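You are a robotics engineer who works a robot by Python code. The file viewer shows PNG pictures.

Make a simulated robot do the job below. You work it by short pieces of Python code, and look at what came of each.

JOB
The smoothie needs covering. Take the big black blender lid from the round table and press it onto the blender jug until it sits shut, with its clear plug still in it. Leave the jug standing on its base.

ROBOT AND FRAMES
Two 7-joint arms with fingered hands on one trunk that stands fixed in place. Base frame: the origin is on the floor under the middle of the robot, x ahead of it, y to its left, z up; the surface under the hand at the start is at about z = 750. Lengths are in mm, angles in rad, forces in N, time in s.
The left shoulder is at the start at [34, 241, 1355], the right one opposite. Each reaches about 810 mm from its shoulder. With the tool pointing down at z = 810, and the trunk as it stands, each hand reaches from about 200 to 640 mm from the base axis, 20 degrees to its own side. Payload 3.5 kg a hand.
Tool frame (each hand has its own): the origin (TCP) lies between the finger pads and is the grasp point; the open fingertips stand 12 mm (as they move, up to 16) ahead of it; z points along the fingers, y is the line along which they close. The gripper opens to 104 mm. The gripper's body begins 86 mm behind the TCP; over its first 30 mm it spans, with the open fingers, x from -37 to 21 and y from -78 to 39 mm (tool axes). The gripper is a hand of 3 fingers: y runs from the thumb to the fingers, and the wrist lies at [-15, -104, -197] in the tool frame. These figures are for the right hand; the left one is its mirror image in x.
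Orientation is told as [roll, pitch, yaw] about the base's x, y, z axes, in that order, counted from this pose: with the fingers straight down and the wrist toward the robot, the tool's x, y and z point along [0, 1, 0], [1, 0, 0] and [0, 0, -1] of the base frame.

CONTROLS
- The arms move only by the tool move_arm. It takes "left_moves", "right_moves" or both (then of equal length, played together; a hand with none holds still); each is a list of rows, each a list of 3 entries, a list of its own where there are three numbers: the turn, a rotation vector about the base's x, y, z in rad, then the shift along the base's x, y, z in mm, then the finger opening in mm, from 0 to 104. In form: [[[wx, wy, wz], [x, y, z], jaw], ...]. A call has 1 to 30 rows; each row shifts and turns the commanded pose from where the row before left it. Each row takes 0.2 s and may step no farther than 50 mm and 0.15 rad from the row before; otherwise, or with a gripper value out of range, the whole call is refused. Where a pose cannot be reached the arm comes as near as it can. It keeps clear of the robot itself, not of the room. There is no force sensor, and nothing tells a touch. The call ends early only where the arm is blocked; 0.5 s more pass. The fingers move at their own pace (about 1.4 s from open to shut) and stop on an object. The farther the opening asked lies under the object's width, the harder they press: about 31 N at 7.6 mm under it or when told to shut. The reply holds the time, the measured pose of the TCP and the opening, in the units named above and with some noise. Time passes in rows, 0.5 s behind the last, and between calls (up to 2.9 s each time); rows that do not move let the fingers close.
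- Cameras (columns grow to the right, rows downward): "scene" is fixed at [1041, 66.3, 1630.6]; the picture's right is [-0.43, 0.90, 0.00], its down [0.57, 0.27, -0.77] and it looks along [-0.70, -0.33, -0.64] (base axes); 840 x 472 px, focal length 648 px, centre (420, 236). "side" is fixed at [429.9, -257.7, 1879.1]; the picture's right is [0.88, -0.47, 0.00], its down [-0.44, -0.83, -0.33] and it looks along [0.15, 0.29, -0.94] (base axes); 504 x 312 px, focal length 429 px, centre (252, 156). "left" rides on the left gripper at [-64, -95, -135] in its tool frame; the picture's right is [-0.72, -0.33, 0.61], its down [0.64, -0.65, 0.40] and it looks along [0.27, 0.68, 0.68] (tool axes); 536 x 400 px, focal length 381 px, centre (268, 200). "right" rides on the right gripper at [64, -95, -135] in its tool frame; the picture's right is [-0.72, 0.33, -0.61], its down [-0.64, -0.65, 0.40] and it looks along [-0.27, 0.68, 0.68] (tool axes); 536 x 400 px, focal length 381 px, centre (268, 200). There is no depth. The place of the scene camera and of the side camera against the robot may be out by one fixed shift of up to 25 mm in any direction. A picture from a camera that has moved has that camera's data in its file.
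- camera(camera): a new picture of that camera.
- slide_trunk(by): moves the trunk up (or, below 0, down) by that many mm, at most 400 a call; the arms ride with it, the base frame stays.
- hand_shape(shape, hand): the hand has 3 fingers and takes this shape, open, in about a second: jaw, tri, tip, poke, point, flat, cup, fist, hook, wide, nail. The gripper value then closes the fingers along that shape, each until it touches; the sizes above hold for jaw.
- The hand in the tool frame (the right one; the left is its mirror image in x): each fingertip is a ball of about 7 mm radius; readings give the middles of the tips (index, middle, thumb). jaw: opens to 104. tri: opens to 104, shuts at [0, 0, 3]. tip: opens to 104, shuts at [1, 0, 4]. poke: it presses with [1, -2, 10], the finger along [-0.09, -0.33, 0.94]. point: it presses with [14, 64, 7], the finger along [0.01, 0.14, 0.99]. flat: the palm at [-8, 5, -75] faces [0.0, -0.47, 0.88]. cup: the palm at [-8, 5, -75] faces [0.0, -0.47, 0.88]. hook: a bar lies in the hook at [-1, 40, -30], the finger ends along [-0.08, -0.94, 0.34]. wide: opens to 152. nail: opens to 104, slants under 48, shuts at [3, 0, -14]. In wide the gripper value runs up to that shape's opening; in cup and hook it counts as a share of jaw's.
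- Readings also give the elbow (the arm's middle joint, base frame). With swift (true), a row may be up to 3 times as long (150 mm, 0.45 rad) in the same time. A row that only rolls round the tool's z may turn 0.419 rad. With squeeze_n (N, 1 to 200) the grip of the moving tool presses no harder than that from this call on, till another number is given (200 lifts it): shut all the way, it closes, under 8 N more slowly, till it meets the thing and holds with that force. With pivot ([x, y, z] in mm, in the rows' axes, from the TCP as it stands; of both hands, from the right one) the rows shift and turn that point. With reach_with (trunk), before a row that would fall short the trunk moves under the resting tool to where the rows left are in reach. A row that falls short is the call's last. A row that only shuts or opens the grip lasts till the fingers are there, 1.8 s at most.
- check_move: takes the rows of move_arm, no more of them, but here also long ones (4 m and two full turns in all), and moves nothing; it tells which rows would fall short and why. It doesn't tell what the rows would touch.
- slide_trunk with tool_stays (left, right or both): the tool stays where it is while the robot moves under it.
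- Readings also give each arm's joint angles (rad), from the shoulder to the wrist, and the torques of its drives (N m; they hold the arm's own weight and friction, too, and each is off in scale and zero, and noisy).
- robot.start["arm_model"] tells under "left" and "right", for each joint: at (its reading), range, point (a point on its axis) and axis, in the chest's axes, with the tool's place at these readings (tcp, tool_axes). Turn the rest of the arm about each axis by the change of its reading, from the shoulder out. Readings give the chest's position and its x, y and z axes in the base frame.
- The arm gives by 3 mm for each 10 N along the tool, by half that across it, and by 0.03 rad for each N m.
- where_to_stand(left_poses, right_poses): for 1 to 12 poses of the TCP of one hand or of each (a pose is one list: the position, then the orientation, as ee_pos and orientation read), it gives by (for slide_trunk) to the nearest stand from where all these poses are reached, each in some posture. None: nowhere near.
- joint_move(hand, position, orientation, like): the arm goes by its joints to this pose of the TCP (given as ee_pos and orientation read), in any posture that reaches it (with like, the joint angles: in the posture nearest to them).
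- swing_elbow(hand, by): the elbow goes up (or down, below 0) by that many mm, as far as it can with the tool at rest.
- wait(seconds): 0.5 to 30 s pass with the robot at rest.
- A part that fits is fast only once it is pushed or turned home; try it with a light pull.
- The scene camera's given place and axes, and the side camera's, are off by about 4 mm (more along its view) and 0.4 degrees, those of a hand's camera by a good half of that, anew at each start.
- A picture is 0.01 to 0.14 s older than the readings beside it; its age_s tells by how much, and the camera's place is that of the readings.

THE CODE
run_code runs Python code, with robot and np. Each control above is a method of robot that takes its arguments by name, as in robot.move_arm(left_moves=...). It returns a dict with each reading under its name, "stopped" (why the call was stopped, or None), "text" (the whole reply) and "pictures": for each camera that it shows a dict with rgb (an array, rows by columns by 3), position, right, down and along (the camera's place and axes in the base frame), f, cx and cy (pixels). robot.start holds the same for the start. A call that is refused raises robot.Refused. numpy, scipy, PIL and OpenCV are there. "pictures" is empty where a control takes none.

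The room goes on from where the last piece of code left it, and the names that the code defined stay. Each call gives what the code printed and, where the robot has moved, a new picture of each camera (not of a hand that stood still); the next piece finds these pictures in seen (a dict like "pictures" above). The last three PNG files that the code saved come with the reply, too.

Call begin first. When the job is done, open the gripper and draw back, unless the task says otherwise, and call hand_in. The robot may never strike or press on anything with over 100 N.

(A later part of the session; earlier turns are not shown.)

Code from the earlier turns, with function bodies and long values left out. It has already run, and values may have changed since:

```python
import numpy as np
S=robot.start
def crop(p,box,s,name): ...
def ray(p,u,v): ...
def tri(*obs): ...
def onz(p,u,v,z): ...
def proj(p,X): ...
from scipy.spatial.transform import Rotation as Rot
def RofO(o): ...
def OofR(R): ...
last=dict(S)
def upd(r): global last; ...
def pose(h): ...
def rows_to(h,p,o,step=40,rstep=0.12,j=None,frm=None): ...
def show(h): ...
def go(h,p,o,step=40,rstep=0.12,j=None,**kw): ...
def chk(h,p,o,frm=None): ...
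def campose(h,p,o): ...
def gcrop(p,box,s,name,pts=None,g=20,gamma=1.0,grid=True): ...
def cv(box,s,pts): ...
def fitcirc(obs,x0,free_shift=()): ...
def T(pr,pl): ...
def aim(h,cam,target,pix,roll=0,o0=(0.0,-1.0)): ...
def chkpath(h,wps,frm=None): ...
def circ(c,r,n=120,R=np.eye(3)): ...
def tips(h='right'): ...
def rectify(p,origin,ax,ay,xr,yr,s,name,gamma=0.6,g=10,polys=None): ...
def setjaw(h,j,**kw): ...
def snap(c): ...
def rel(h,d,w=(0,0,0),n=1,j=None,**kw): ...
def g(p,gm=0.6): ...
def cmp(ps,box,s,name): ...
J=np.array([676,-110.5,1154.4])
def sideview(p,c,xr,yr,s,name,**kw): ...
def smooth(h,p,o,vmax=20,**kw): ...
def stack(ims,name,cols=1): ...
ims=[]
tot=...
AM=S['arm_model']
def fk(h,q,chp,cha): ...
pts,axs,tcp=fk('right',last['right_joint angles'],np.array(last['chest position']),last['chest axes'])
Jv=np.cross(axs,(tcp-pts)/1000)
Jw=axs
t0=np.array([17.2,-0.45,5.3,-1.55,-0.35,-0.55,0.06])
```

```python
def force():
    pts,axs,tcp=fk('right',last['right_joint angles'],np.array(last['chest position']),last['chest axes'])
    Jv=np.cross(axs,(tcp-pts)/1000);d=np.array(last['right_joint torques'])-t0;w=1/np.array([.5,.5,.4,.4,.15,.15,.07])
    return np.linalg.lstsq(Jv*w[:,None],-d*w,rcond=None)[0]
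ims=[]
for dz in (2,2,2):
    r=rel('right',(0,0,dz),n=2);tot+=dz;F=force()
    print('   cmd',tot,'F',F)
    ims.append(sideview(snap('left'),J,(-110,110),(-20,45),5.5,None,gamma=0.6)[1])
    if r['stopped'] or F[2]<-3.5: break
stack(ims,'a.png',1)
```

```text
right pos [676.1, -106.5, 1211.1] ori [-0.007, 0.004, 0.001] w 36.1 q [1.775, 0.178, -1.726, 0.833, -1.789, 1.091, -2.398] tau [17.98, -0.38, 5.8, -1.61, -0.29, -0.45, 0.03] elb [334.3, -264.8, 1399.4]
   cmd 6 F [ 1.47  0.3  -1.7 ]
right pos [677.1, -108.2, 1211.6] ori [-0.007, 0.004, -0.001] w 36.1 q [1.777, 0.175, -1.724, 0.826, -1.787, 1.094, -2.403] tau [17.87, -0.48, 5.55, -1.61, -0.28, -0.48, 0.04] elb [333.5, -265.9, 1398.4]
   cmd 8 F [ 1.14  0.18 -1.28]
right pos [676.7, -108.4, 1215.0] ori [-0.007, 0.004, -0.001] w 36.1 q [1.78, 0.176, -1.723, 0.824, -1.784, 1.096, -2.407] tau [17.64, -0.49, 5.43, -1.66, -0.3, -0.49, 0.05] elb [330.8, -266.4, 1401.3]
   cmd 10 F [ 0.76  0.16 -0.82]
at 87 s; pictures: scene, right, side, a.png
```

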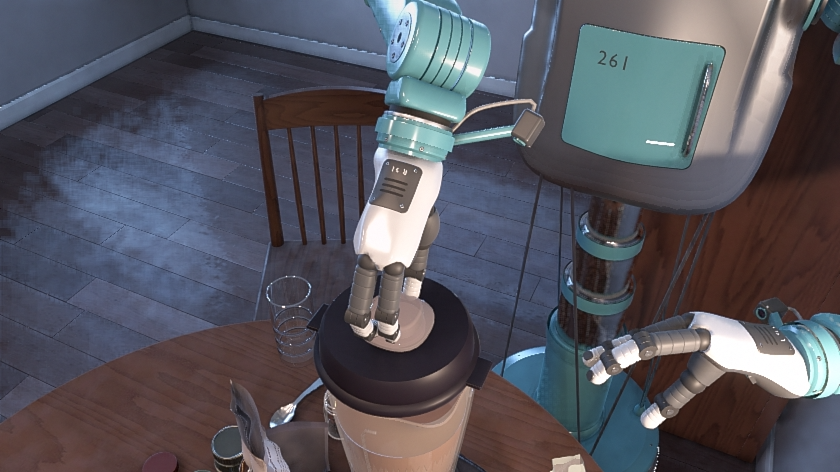

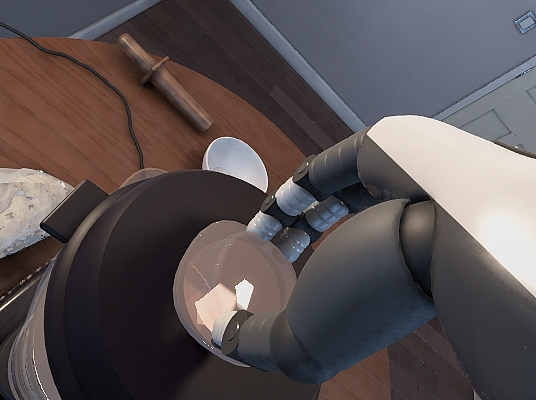

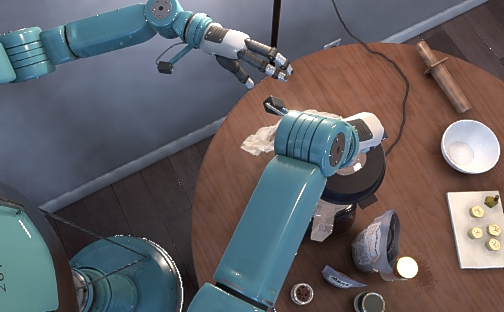

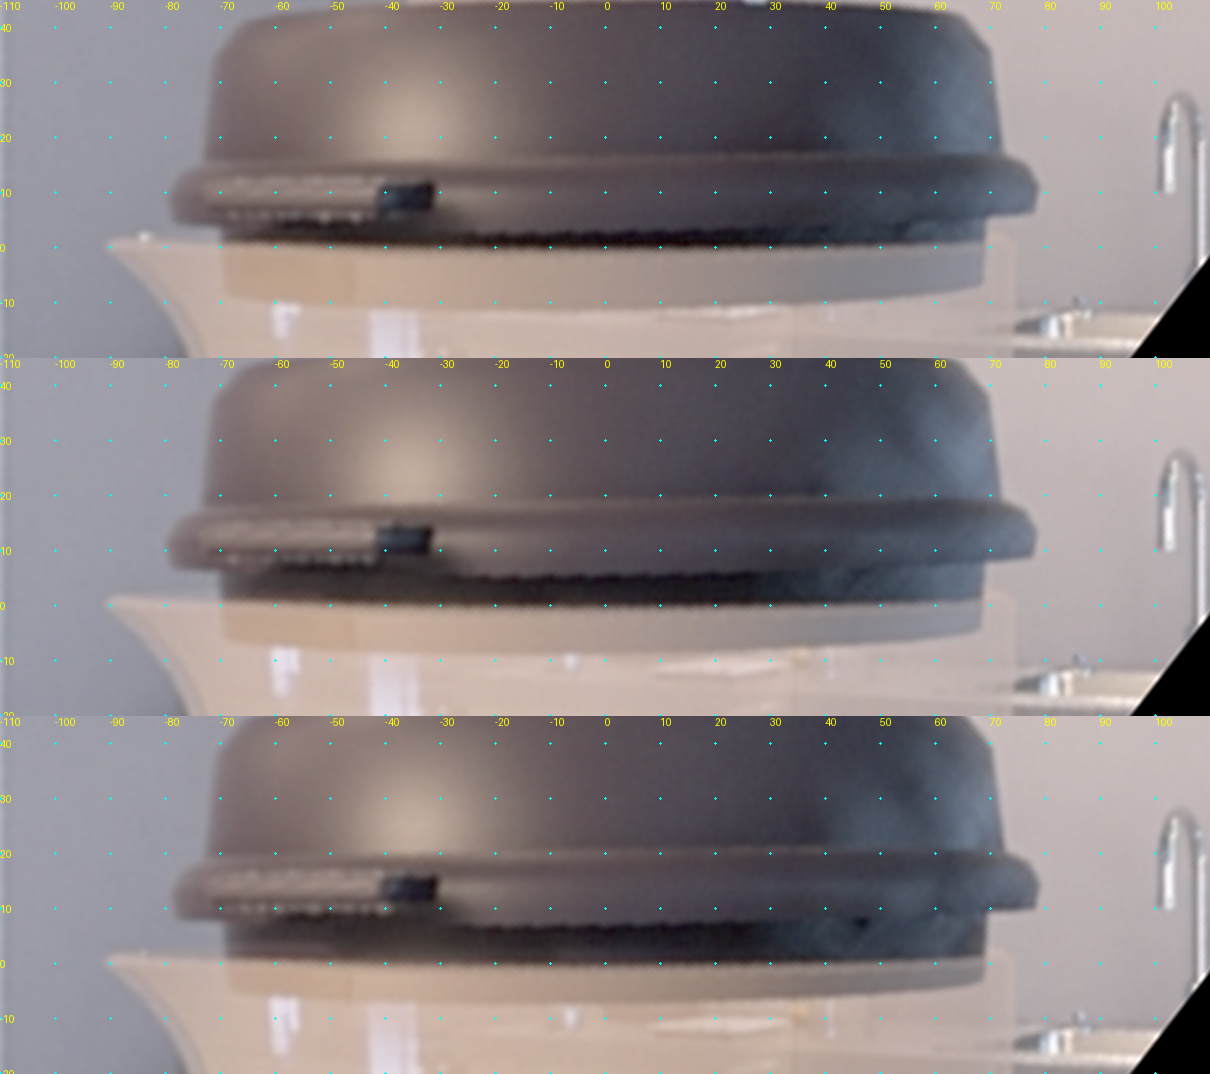

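```python
ims=[]
rel('right',(0,0,-10),n=5);tot-=10;print(force())
for dz in (-10,-10,-5,-4,-4,-4):
    r=rel('right',(0,0,dz),n=4);tot+=dz;F=force()
    print('   cmd',tot,'F',F,last['right_fingertips'])
    ims.append(sideview(snap('left'),J,(-110,110),(-20,75),3.6,None,gamma=0.6)[1])
    if r['stopped'] or F[2]>53 or np.hypot(F[0],F[1])>10: break
stack(ims,'a.png',2)
```

```text
right pos [676.7, -107.6, 1206.0] ori [-0.007, 0.003, 0.001] w 35.9 q [1.766, 0.176, -1.728, 0.831, -1.796, 1.082, -2.395] tau [16.16, 0.31, 4.61, -1.18, -0.41, -0.56, 0.1] elb [332.6, -264.8, 1395.9]
[-1.28  0.15  2.07]
right pos [676.7, -107.1, 1206.2] ori [-0.004, -0.005, -0.003] w 35.8 q [1.763, 0.182, -1.731, 0.841, -1.805, 1.072, -2.381] tau [7.61, -0.34, 1.49, 0.05, 0.45, 0.34, -0.02] elb [329.3, -266.1, 1394.8]
   cmd -10 F [-1.63 -0.78 15.48] [[5.6, 28.9, 4.4], [-10.5, 27.9, 2.9], [-0.4, -24.6, 2.6]]
right pos [676.6, -107.1, 1206.4] ori [0.001, -0.016, -0.002] w 36.8 q [1.759, 0.185, -1.733, 0.848, -1.813, 1.061, -2.37] tau [-0.87, -0.87, -1.93, 1.17, 1.27, 1.25, -0.13] elb [333.7, -267.7, 1395.0]
   cmd -20 F [-2.39 -1.55 28.99] [[5.6, 28.9, 4.4], [-10.5, 27.9, 2.9], [0.5, -24.9, 1.8]]
right pos [676.5, -107.1, 1206.2] ori [0.001, -0.019, -0.003] w 36.8 q [1.758, 0.187, -1.733, 0.848, -1.815, 1.058, -2.368] tau [-5.7, -0.74, -3.83, 0.87, 1.64, 1.87, -0.31] elb [333.6, -268.4, 1395.2]
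   cmd -25 F [-2.93 -0.94 36.46] [[5.6, 28.9, 4.4], [-10.5, 27.9, 2.9], [0.5, -24.9, 1.8]]
right pos [676.6, -107.1, 1206.2] ori [0.003, -0.021, -0.003] w 37.0 q [1.756, 0.187, -1.731, 0.846, -1.815, 1.054, -2.37] tau [-9.78, -1.1, -5.64, 1.69, 1.83, 2.32, -0.27] elb [333.5, -269.4, 1393.5]
   cmd -29 F [-4.   -1.46 43.2 ] [[5.6, 28.9, 4.4], [-10.5, 27.9, 2.9], [0.5, -24.9, 1.8]]
right pos [676.5, -106.9, 1206.1] ori [0.006, -0.024, -0.005] w 37.3 q [1.756, 0.187, -1.731, 0.846, -1.817, 1.052, -2.367] tau [-12.99, -2.26, -7.34, 2.95, 2.53, 2.82, -0.33] elb [332.8, -266.4, 1391.9]
   cmd -33 F [-2.16 -2.56 48.32] [[5.6, 28.9, 4.4], [-10.5, 27.9, 2.9], [0.5, -24.9, 1.8]]
STOPPED stopped in row 4 (right hand): the arm was blocked; the commanded pose is now the measured one
right pos [677.1, -107.1, 1206.2] ori [0.007, -0.019, -0.006] w 36.5 q [1.763, 0.19, -1.73, 0.852, -1.812, 1.058, -2.367] tau [15.04, 0.41, 3.92, -2.1, -1.12, -1.01, 0.09] elb [333.5, -269.3, 1392.8]
   cmd -37 F [-7.2   0.25  5.07] [[7.0, 27.2, 4.4], [-10.5, 27.9, 2.9], [0.5, -24.9, 1.8]]
at 94 s; pictures: scene, right, side, a.png
```

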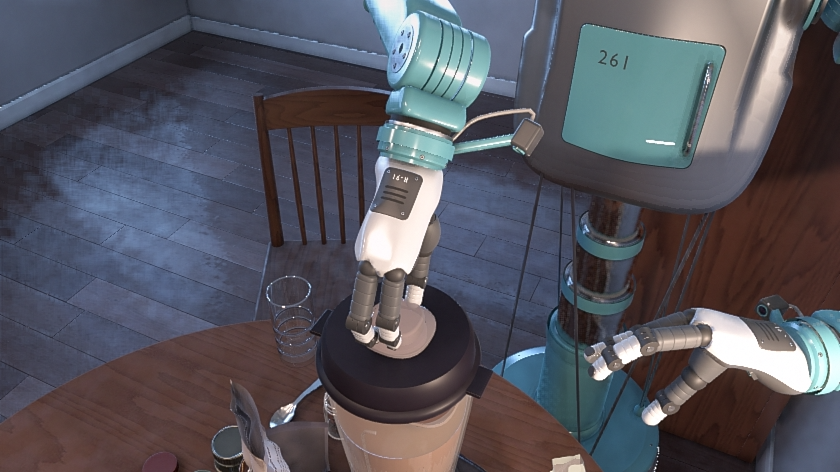

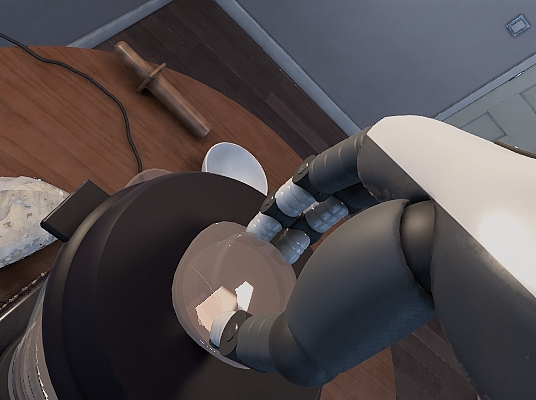

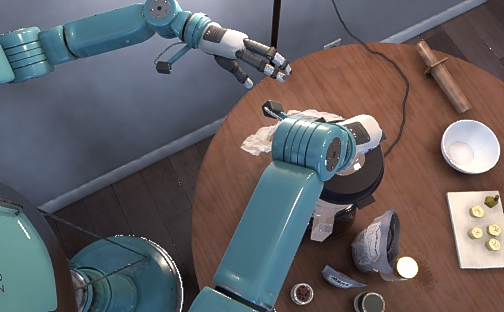

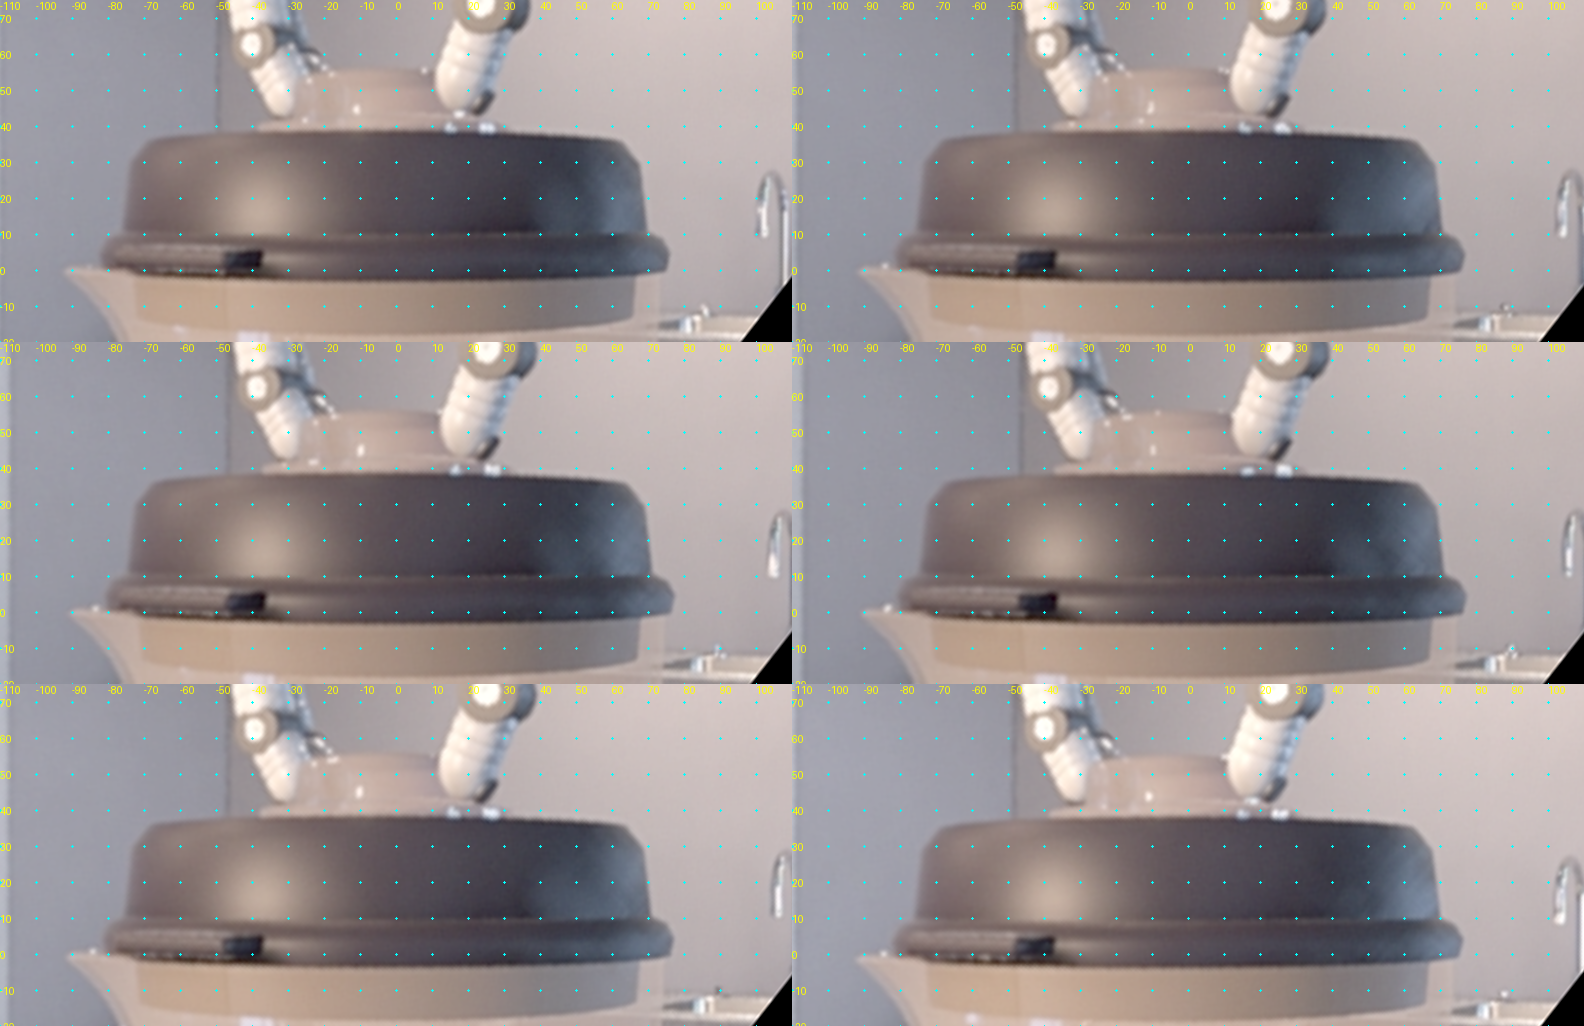

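```python
ims=[]
for d,w in (((-1.2,-0.5,1.5),(-0.008,0.018,0)),((0,0,2),(0,0,0)),((0,0,2),(0,0,0))):
    r=rel('right',d,w=w,n=3);F=force()
    print('   F',F)
    ims.append(sideview(snap('left'),J,(-110,110),(-20,45),5.5,None,gamma=0.6)[1])
    if r['stopped'] or F[2]<-4: break
stack(ims,'a.png',1)
```

```text
right pos [676.6, -106.8, 1206.1] ori [0.005, -0.005, -0.007] w 36.0 q [1.763, 0.178, -1.728, 0.831, -1.799, 1.072, -2.382] tau [14.22, 0.34, 4.17, -1.91, -0.62, -0.76, 0.04] elb [334.3, -264.4, 1395.6]
   F [-4.75  0.02  5.53]
right pos [677.1, -107.8, 1206.6] ori [0.003, -0.003, -0.006] w 36.0 q [1.763, 0.175, -1.724, 0.82, -1.796, 1.073, -2.391] tau [16.24, 0.11, 4.61, -2.12, -0.75, -0.93, 0.07] elb [329.9, -265.5, 1394.5]
   F [-4.33  0.1   2.54]
right pos [677.4, -108.2, 1207.2] ori [0.002, 0.0, -0.007] w 35.9 q [1.765, 0.173, -1.724, 0.817, -1.792, 1.079, -2.395] tau [17.13, 0.88, 4.66, -1.73, -0.84, -0.92, 0.11] elb [329.9, -265.5, 1394.5]
   F [-3.77  0.59  1.18]
at 97 s; pictures: scene, side, a.png
```

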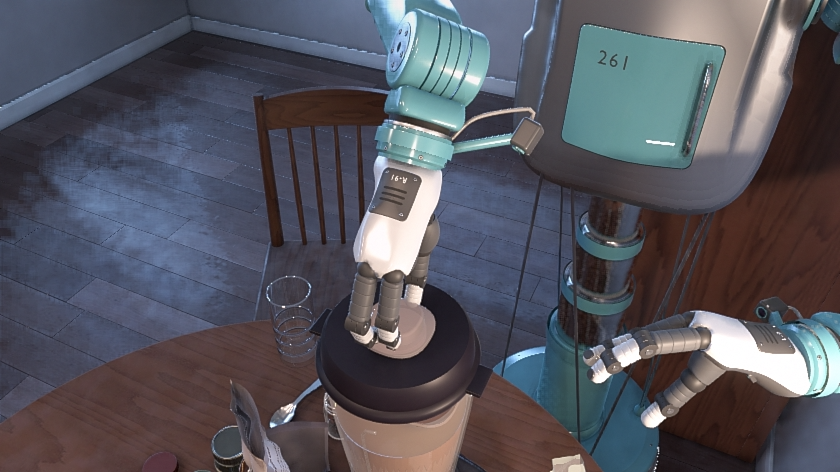

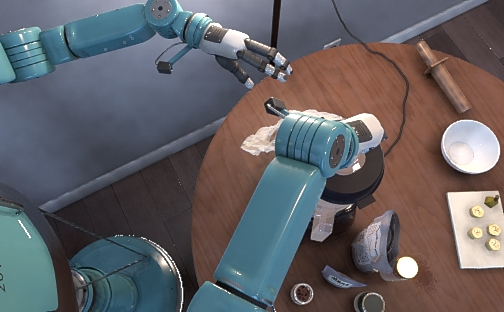

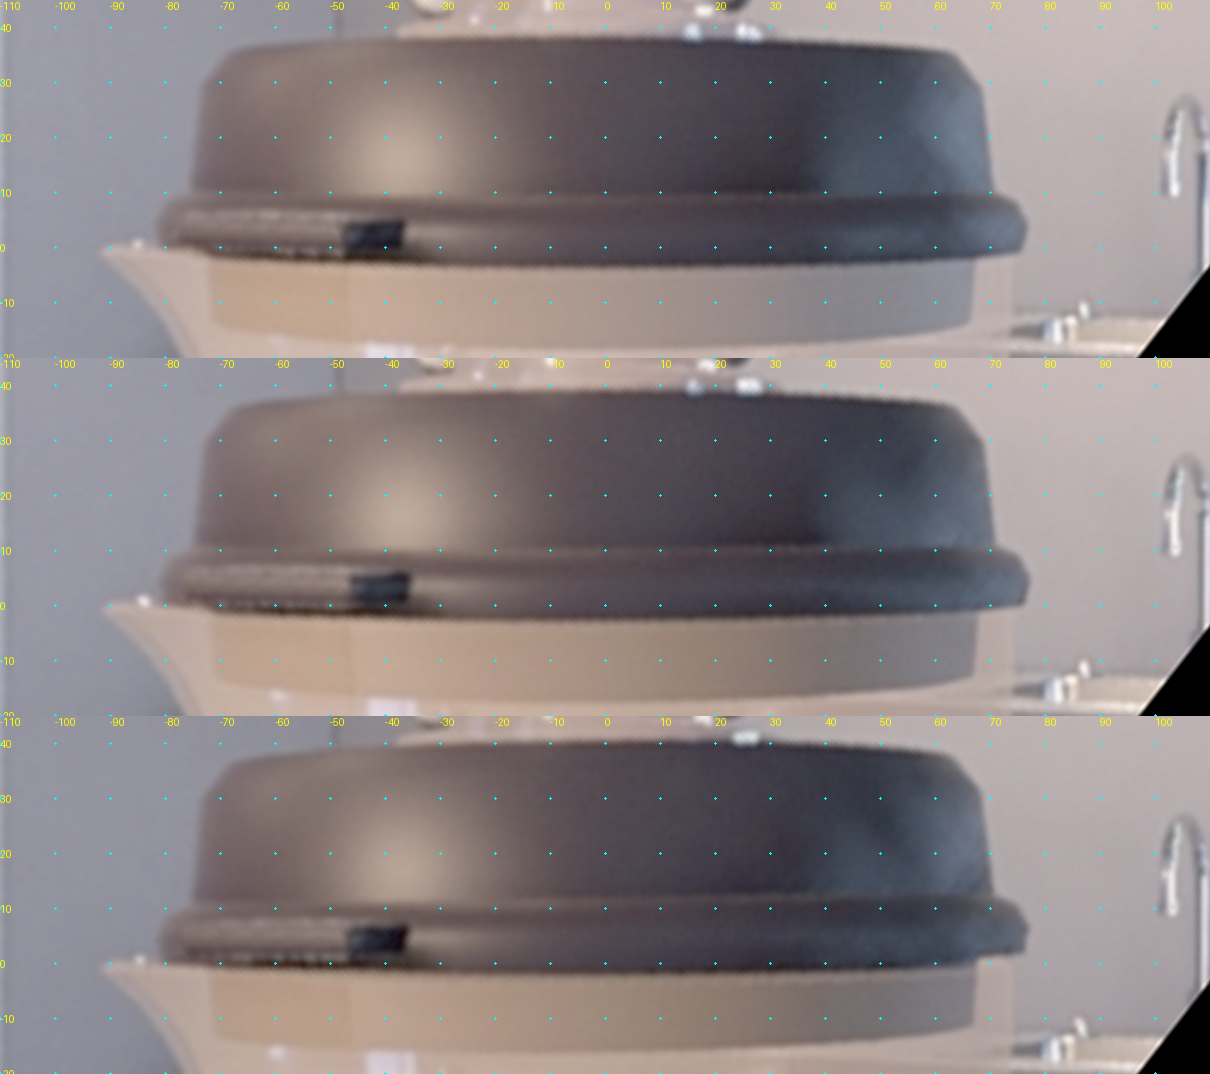

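```python
rel('right',(-2.5,0,1.5),w=(-0.004,0.006,0),n=3);print(force())
upd(robot.wait(seconds=0.5));print(force())
V7={c:snap(c) for c in ('left','right','scene','side')}
sideview(V7['left'],J,(-110,110),(-60,75),5.5,'a.png',gamma=0.6)
gcrop(V7['scene'],(300,270,510,470),5,'b.png',gamma=0.7)
```

```text
right pos [677.8, -108.9, 1208.2] ori [-0.003, 0.009, -0.006] w 35.7 q [1.766, 0.171, -1.723, 0.813, -1.787, 1.089, -2.403] tau [17.78, 0.24, 5.23, -1.23, -0.37, -0.55, 0.08] elb [332.5, -263.7, 1394.0]
[ 0.38  0.35 -0.82]
[ 0.08  0.28 -0.34]
at 99 s; pictures: scene, side, a.png, b.png
```

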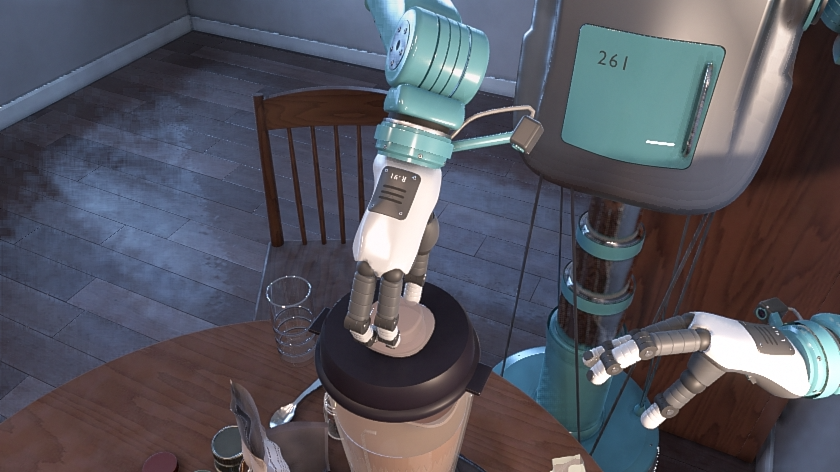

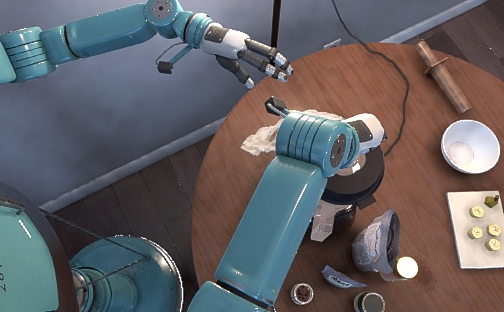

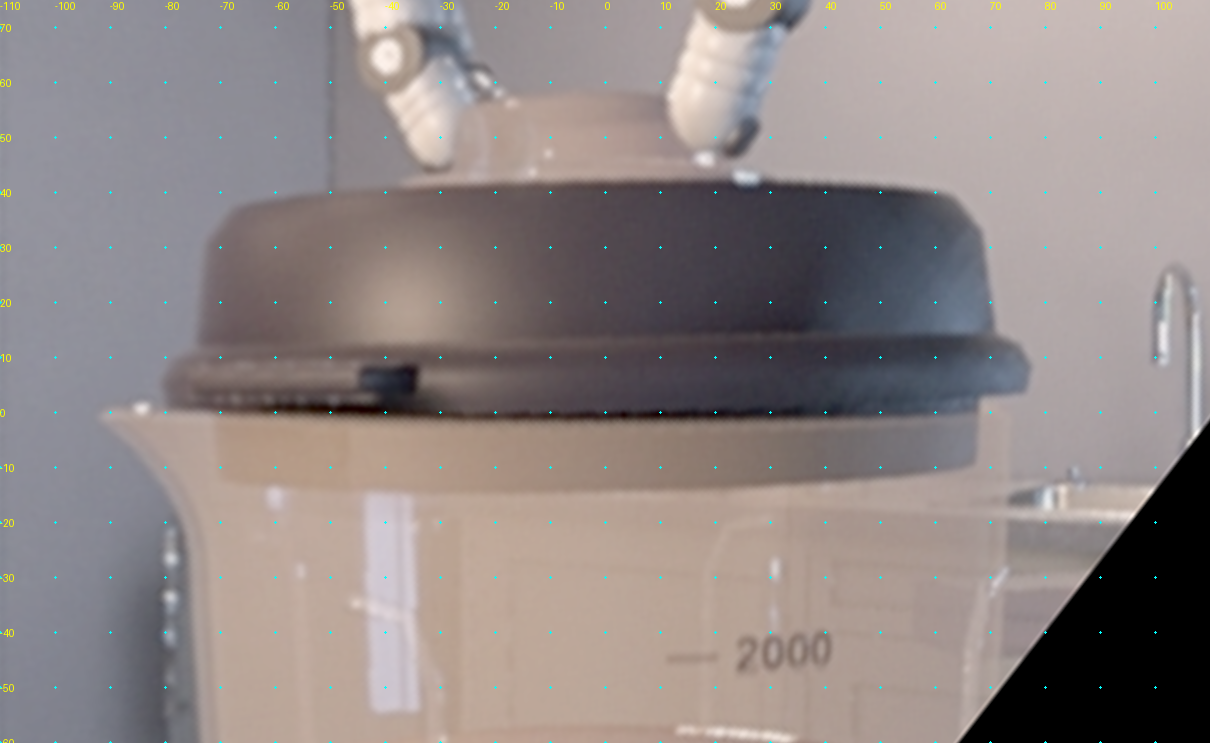

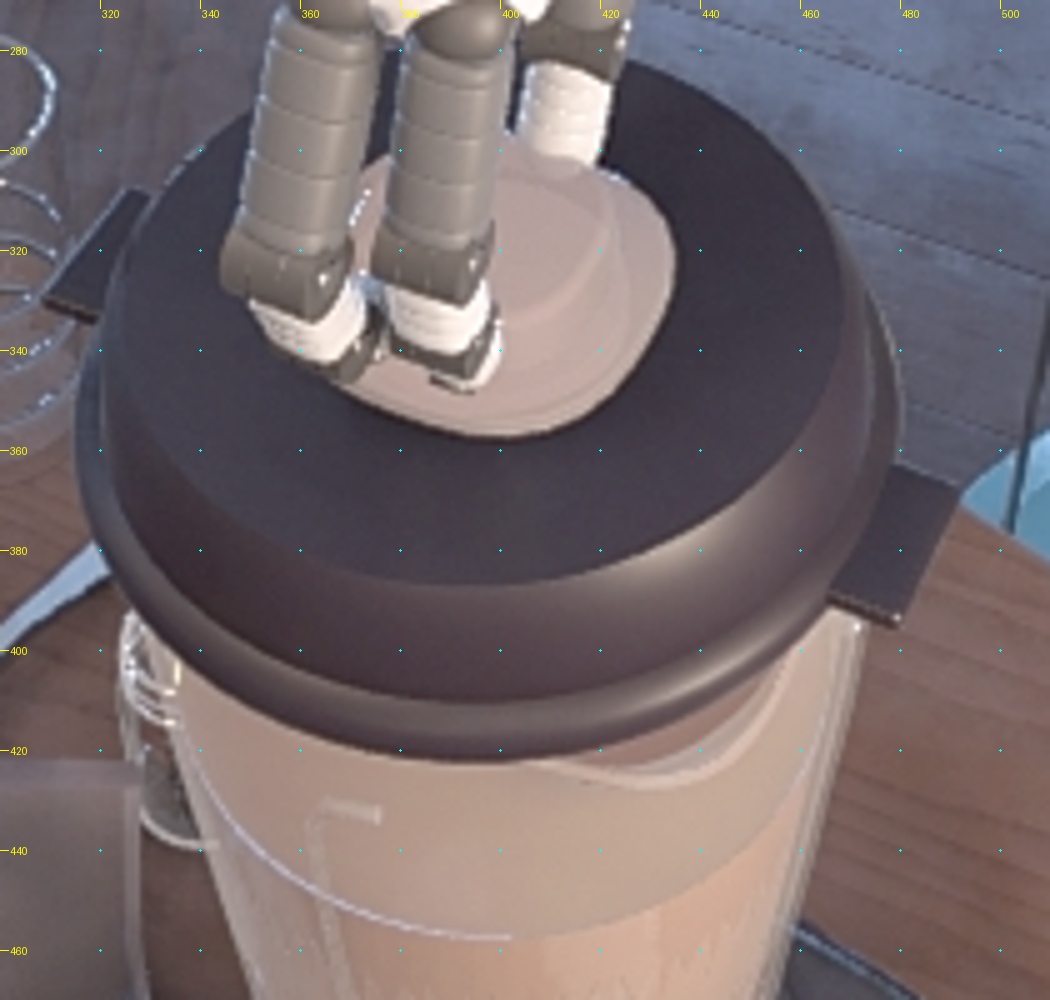

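```python
rel('right',(-0.6,1.3,0),w=(0,-0.006,0),n=2);print(force())
rel('right',(0,0,-5),n=4);print(force())
setjaw('right',50);upd(robot.wait(seconds=0.6))
setjaw('right',78);upd(robot.wait(seconds=0.8));show('right');print(force(),last['right_fingertips'])
V8={c:snap(c) for c in ('left','right','scene','side')}
sideview(V8['left'],J,(-110,110),(-60,75),5.5,'a.png',gamma=0.6)
gcrop(V8['scene'],(300,270,510,470),5,'b.png',gamma=0.7)
```

```text
right pos [676.4, -107.5, 1209.0] ori [-0.006, -0.005, -0.009] w 35.7 q [1.773, 0.183, -1.73, 0.85, -1.805, 1.084, -2.372] tau [17.36, -0.44, 5.45, -1.75, -0.36, -0.56, 0.01] elb [331.3, -268.5, 1400.6]
[ 0.13  0.16 -0.37]
right pos [676.5, -108.1, 1206.6] ori [-0.005, -0.008, -0.006] w 35.7 q [1.766, 0.18, -1.733, 0.845, -1.808, 1.077, -2.37] tau [14.57, -0.9, 4.56, -1.29, -0.15, -0.63, 0.03] elb [335.6, -264.9, 1394.1]
[-1.89 -1.04  4.44]
right pos [676.5, -106.2, 1203.6] ori [-0.006, -0.003, -0.008] w 77.8 q [1.763, 0.178, -1.733, 0.841, -1.808, 1.075, -2.372] tau [16.37, -0.18, 4.79, -1.44, -0.3, -0.43, 0.06] elb [331.9, -265.3, 1396.6]
[-0.15  0.2   1.43] [[5.8, 45.9, 4.0], [-11.0, 46.7, 4.0], [-0.2, -46.5, 2.5]]
at 104 s; pictures: scene, right, side, a.png, b.png
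```

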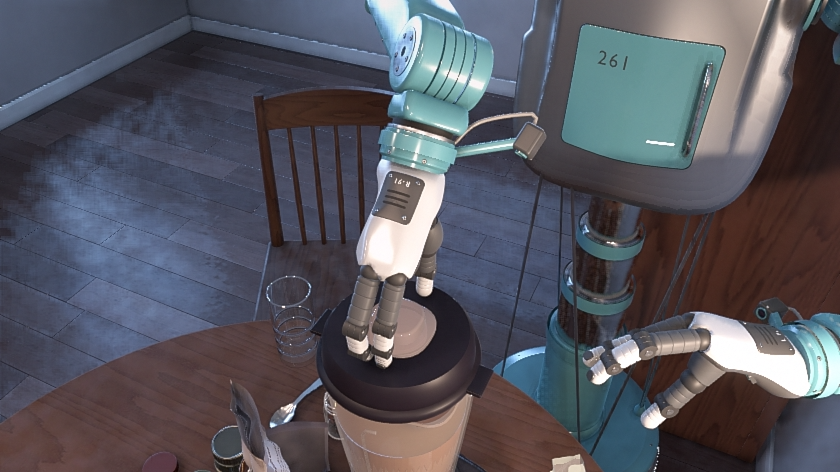

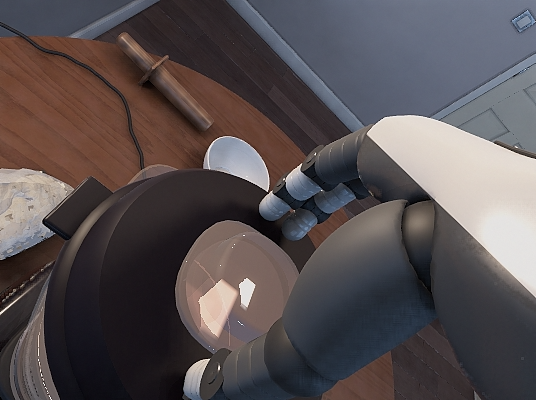

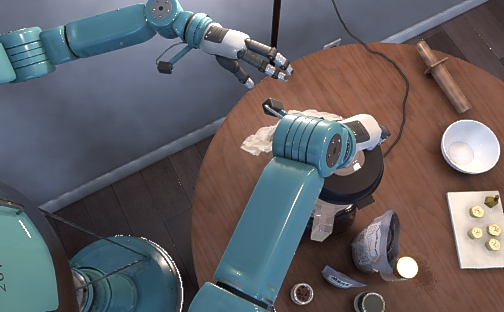

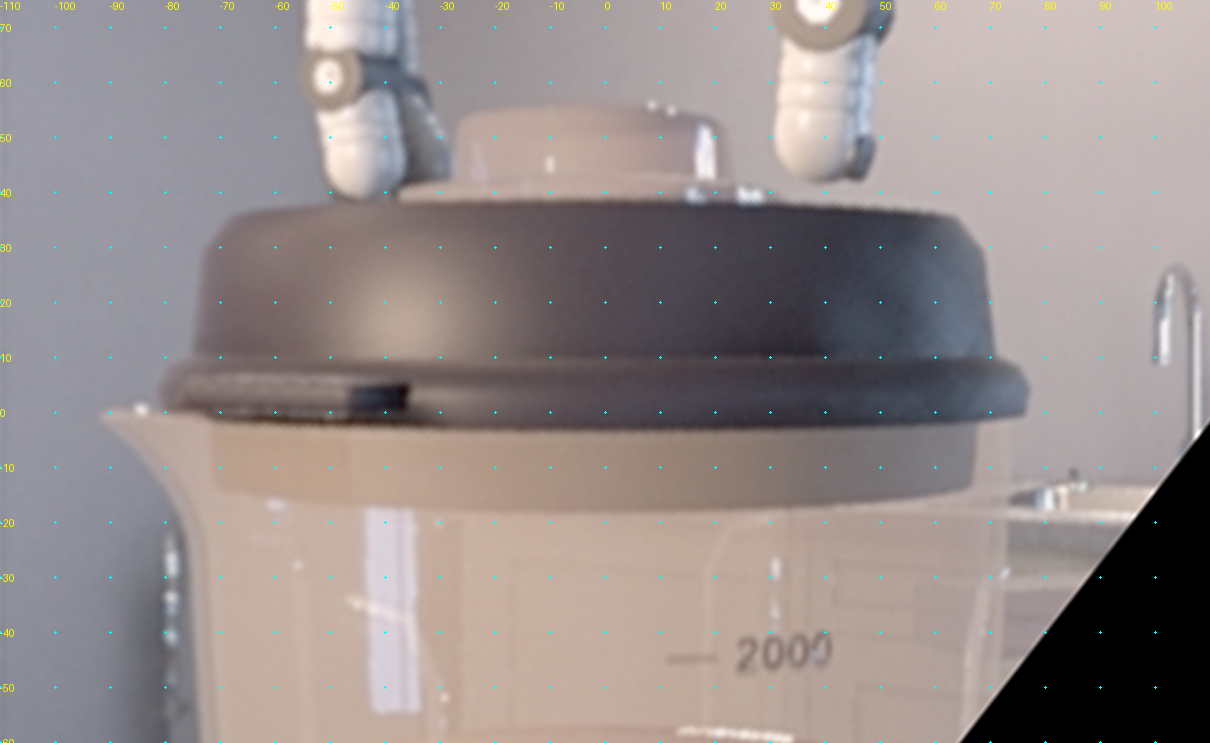

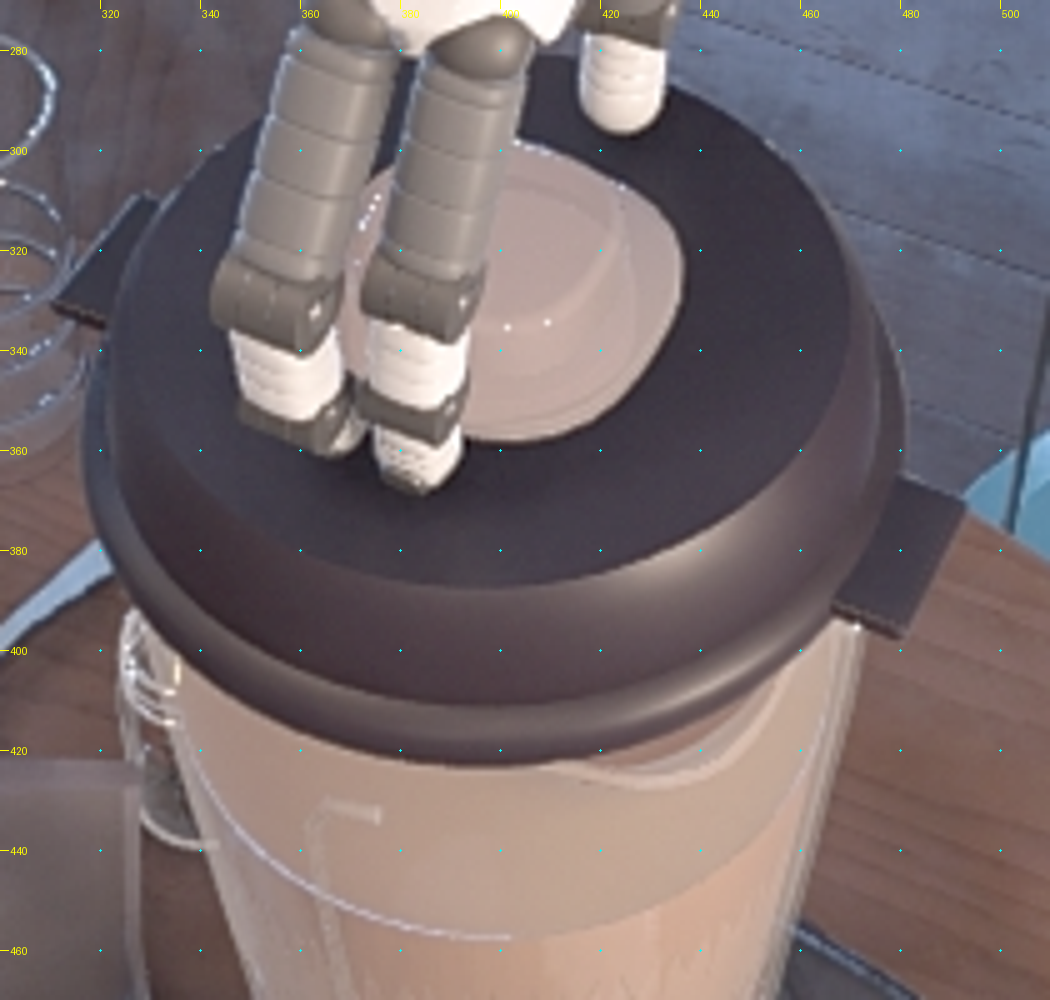

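```python
ims=[];tot=0
for dz in (-6,-6,-6,-5,-5,-4):
    r=rel('right',(0,0,dz),n=4);tot+=dz;F=force()
    print('   cmd',tot,'F',F,last['right_fingertips'])
    ims.append(sideview(snap('left'),J,(-110,110),(-20,75),3.6,None,gamma=0.6)[1])
    ft=np.array(last['right_fingertips'])
    if r['stopped'] or F[2]>40 or np.hypot(F[0],F[1])>8 or np.abs(np.abs(ft[:,1])-46).max()>10: break
stack(ims,'a.png',2)
```

```text
right pos [676.7, -107.6, 1200.0] ori [-0.005, -0.008, -0.008] w 78.0 q [1.758, 0.185, -1.738, 0.855, -1.817, 1.066, -2.36] tau [14.43, 0.58, 4.08, -1.13, -0.24, -0.2, 0.07] elb [335.3, -268.0, 1394.5]
   cmd -6 F [-0.64  0.58  4.45] [[5.8, 45.9, 4.0], [-11.0, 46.7, 4.0], [-0.2, -46.5, 2.5]]
right pos [677.3, -107.3, 1199.8] ori [-0.006, -0.014, -0.009] w 77.7 q [1.754, 0.185, -1.738, 0.855, -1.822, 1.059, -2.356] tau [8.65, -0.77, 1.92, -0.8, 0.31, 0.33, 0.03] elb [333.0, -269.0, 1390.5]
   cmd -12 F [-1.67 -0.5  13.77] [[5.8, 45.9, 4.0], [-11.0, 46.7, 4.0], [-0.8, -48.0, 3.2]]
right pos [677.3, -106.8, 1199.9] ori [-0.004, -0.014, -0.007] w 78.7 q [1.752, 0.182, -1.737, 0.846, -1.82, 1.058, -2.361] tau [3.22, -1.07, -0.49, -0.3, 0.98, 1.22, -0.14] elb [334.2, -266.5, 1394.8]
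   cmd -18 F [-0.23 -0.18 22.11] [[5.8, 45.9, 4.0], [-11.0, 46.7, 4.0], [-0.8, -48.0, 3.2]]
right pos [676.4, -106.5, 1199.9] ori [0.003, -0.012, -0.009] w 75.8 q [1.751, 0.183, -1.733, 0.845, -1.815, 1.056, -2.365] tau [-1.2, -0.75, -2.48, 1.13, 1.06, 1.48, -0.19] elb [333.8, -265.9, 1390.1]
   cmd -23 F [-2.23 -0.7  29.65] [[6.1, 45.1, 4.3], [-11.1, 46.0, 2.3], [0.6, -47.4, 2.8]]
right pos [676.5, -106.3, 1200.0] ori [0.003, -0.008, -0.007] w 79.4 q [1.749, 0.18, -1.731, 0.834, -1.81, 1.058, -2.374] tau [-6.7, -2.13, -4.63, 1.69, 1.87, 2.49, -0.3] elb [333.5, -264.7, 1389.9]
   cmd -28 F [ 0.33 -1.1  37.82] [[5.5, 44.6, 4.3], [-11.1, 46.0, 2.3], [-0.5, -46.9, 2.8]]
right pos [676.7, -106.0, 1199.7] ori [0.003, -0.011, -0.008] w 74.6 q [1.747, 0.178, -1.733, 0.836, -1.817, 1.054, -2.367] tau [-9.18, -2.03, -5.23, 2.63, 2.18, 2.4, -0.27] elb [333.7, -267.0, 1389.2]
   cmd -32 F [-1.06 -2.31 41.87] [[5.8, 44.6, 4.3], [-11.8, 45.6, 2.6], [-0.3, -47.9, 1.8]]
at 111 s; pictures: scene, right, left, side, a.png
```

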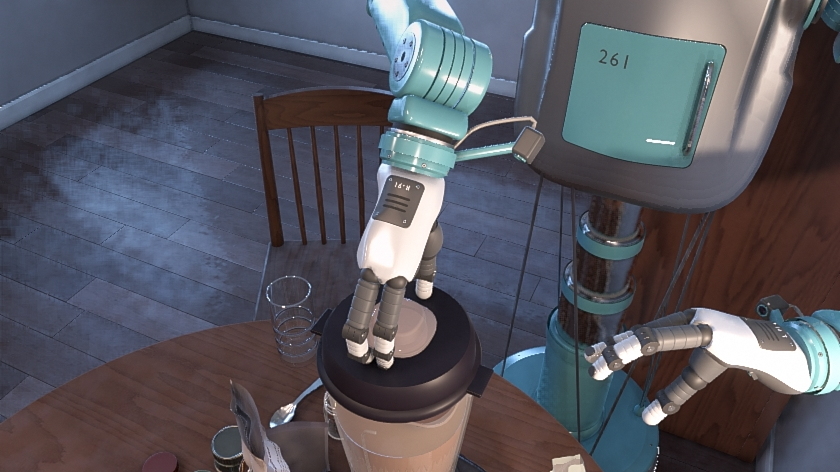

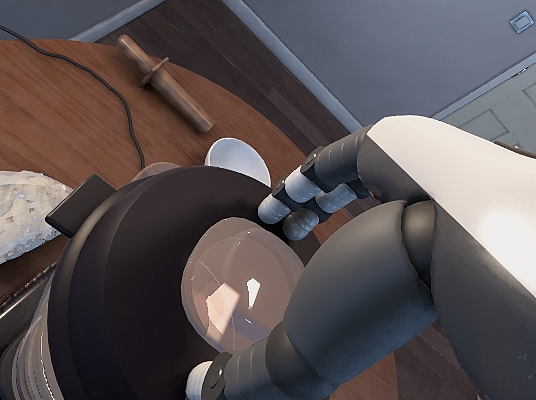

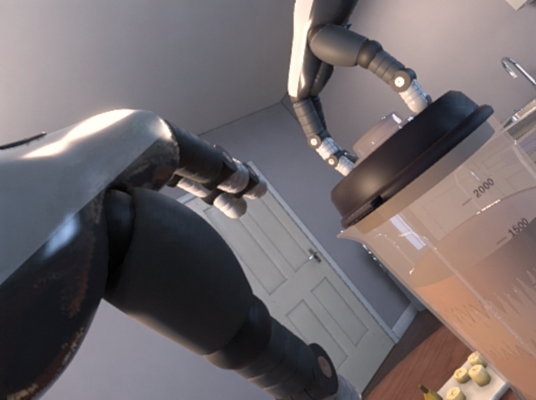

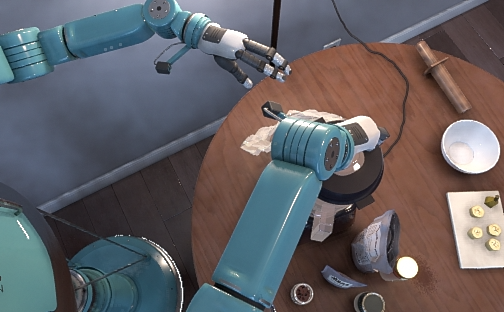

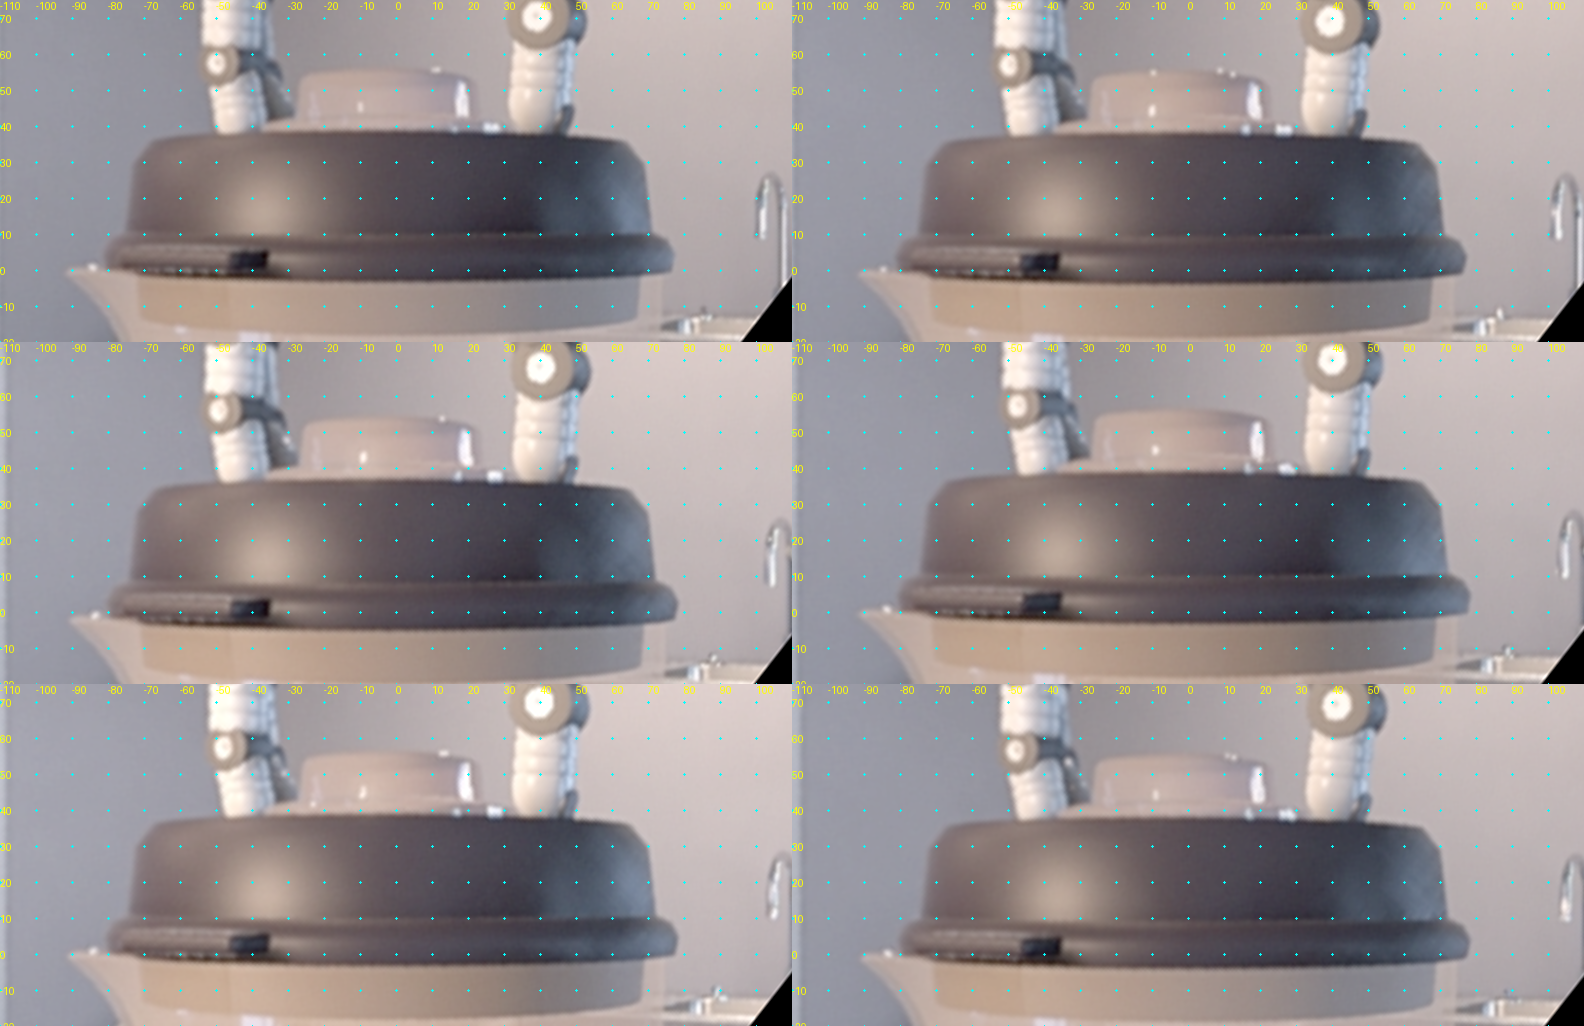

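```python
rel('right',(0,0,32),n=8);print(force())
rel('right',(0,0,2.5),n=2);print(force())
setjaw('right',54);upd(robot.wait(seconds=0.6));print(force(),last['right_fingertips'])
setjaw('right',0,squeeze_n=15);upd(robot.wait(seconds=0.8));show('right');print(force(),last['right_fingertips'])
ims=[sideview(snap('left'),J,(-110,110),(-20,75),3.6,None,gamma=0.6)[1]]
for i in range(3):
    r=rel('right',(0,0,2),n=2);F=force()
    print('   F',F)
    ims.append(sideview(snap('left'),J,(-110,110),(-20,75),3.6,None,gamma=0.6)[1])
    if r['stopped'] or F[2]<-3.5: break
stack(ims,'a.png',2)
```

```text
right pos [676.0, -106.0, 1203.8] ori [-0.004, -0.004, -0.007] w 78.8 q [1.765, 0.182, -1.731, 0.848, -1.808, 1.079, -2.37] tau [16.17, -0.48, 5.06, -1.67, -0.27, -0.45, 0.04] elb [334.1, -266.3, 1392.7]
[-0.21  0.    1.52]
right pos [676.2, -106.5, 1207.5] ori [-0.004, -0.004, -0.007] w 78.9 q [1.768, 0.182, -1.73, 0.846, -1.806, 1.082, -2.374] tau [16.59, -0.54, 5.15, -1.62, -0.26, -0.39, 0.03] elb [332.6, -268.2, 1395.7]
[0.51 0.15 0.76]
[0.09 0.17 1.16] [[5.8, 33.5, 4.1], [-11.3, 34.3, 3.8], [0.5, -34.1, 3.0]]
right pos [676.3, -106.6, 1207.4] ori [-0.004, -0.004, -0.007] w 38.6 q [1.768, 0.182, -1.73, 0.846, -1.806, 1.082, -2.374] tau [16.04, -0.54, 4.77, -1.17, -0.17, -0.41, 0.07] elb [332.6, -268.2, 1395.7]
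[ 0.22 -0.26  1.88] [[6.2, 25.5, 3.9], [-10.3, 26.1, 3.9], [-0.7, -27.9, 2.8]]
right pos [676.3, -106.7, 1207.8] ori [-0.004, -0.004, -0.007] w 38.2 q [1.77, 0.182, -1.73, 0.846, -1.805, 1.084, -2.375] tau [18.89, -0.33, 5.96, -1.93, -0.42, -0.53, 0.05] elb [332.6, -268.2, 1395.7]
   F [ 1.28  0.54 -2.99]
right pos [678.0, -106.2, 1210.8] ori [-0.004, -0.004, -0.007] w 37.8 q [1.773, 0.175, -1.724, 0.829, -1.799, 1.087, -2.386] tau [17.6, -0.37, 5.4, -1.39, -0.33, -0.6, 0.02] elb [334.3, -265.7, 1397.4]
   F [ 0.34 -0.   -0.64]
right pos [676.2, -106.5, 1213.4] ori [-0.004, -0.004, -0.007] w 37.8 q [1.777, 0.175, -1.724, 0.829, -1.798, 1.091, -2.389] tau [17.14, -0.39, 5.15, -1.6, -0.31, -0.52, 0.06] elb [332.4, -266.0, 1397.3]
   F [0.09 0.08 0.16]
at 121 s; pictures: scene, right, left, side, a.png
```

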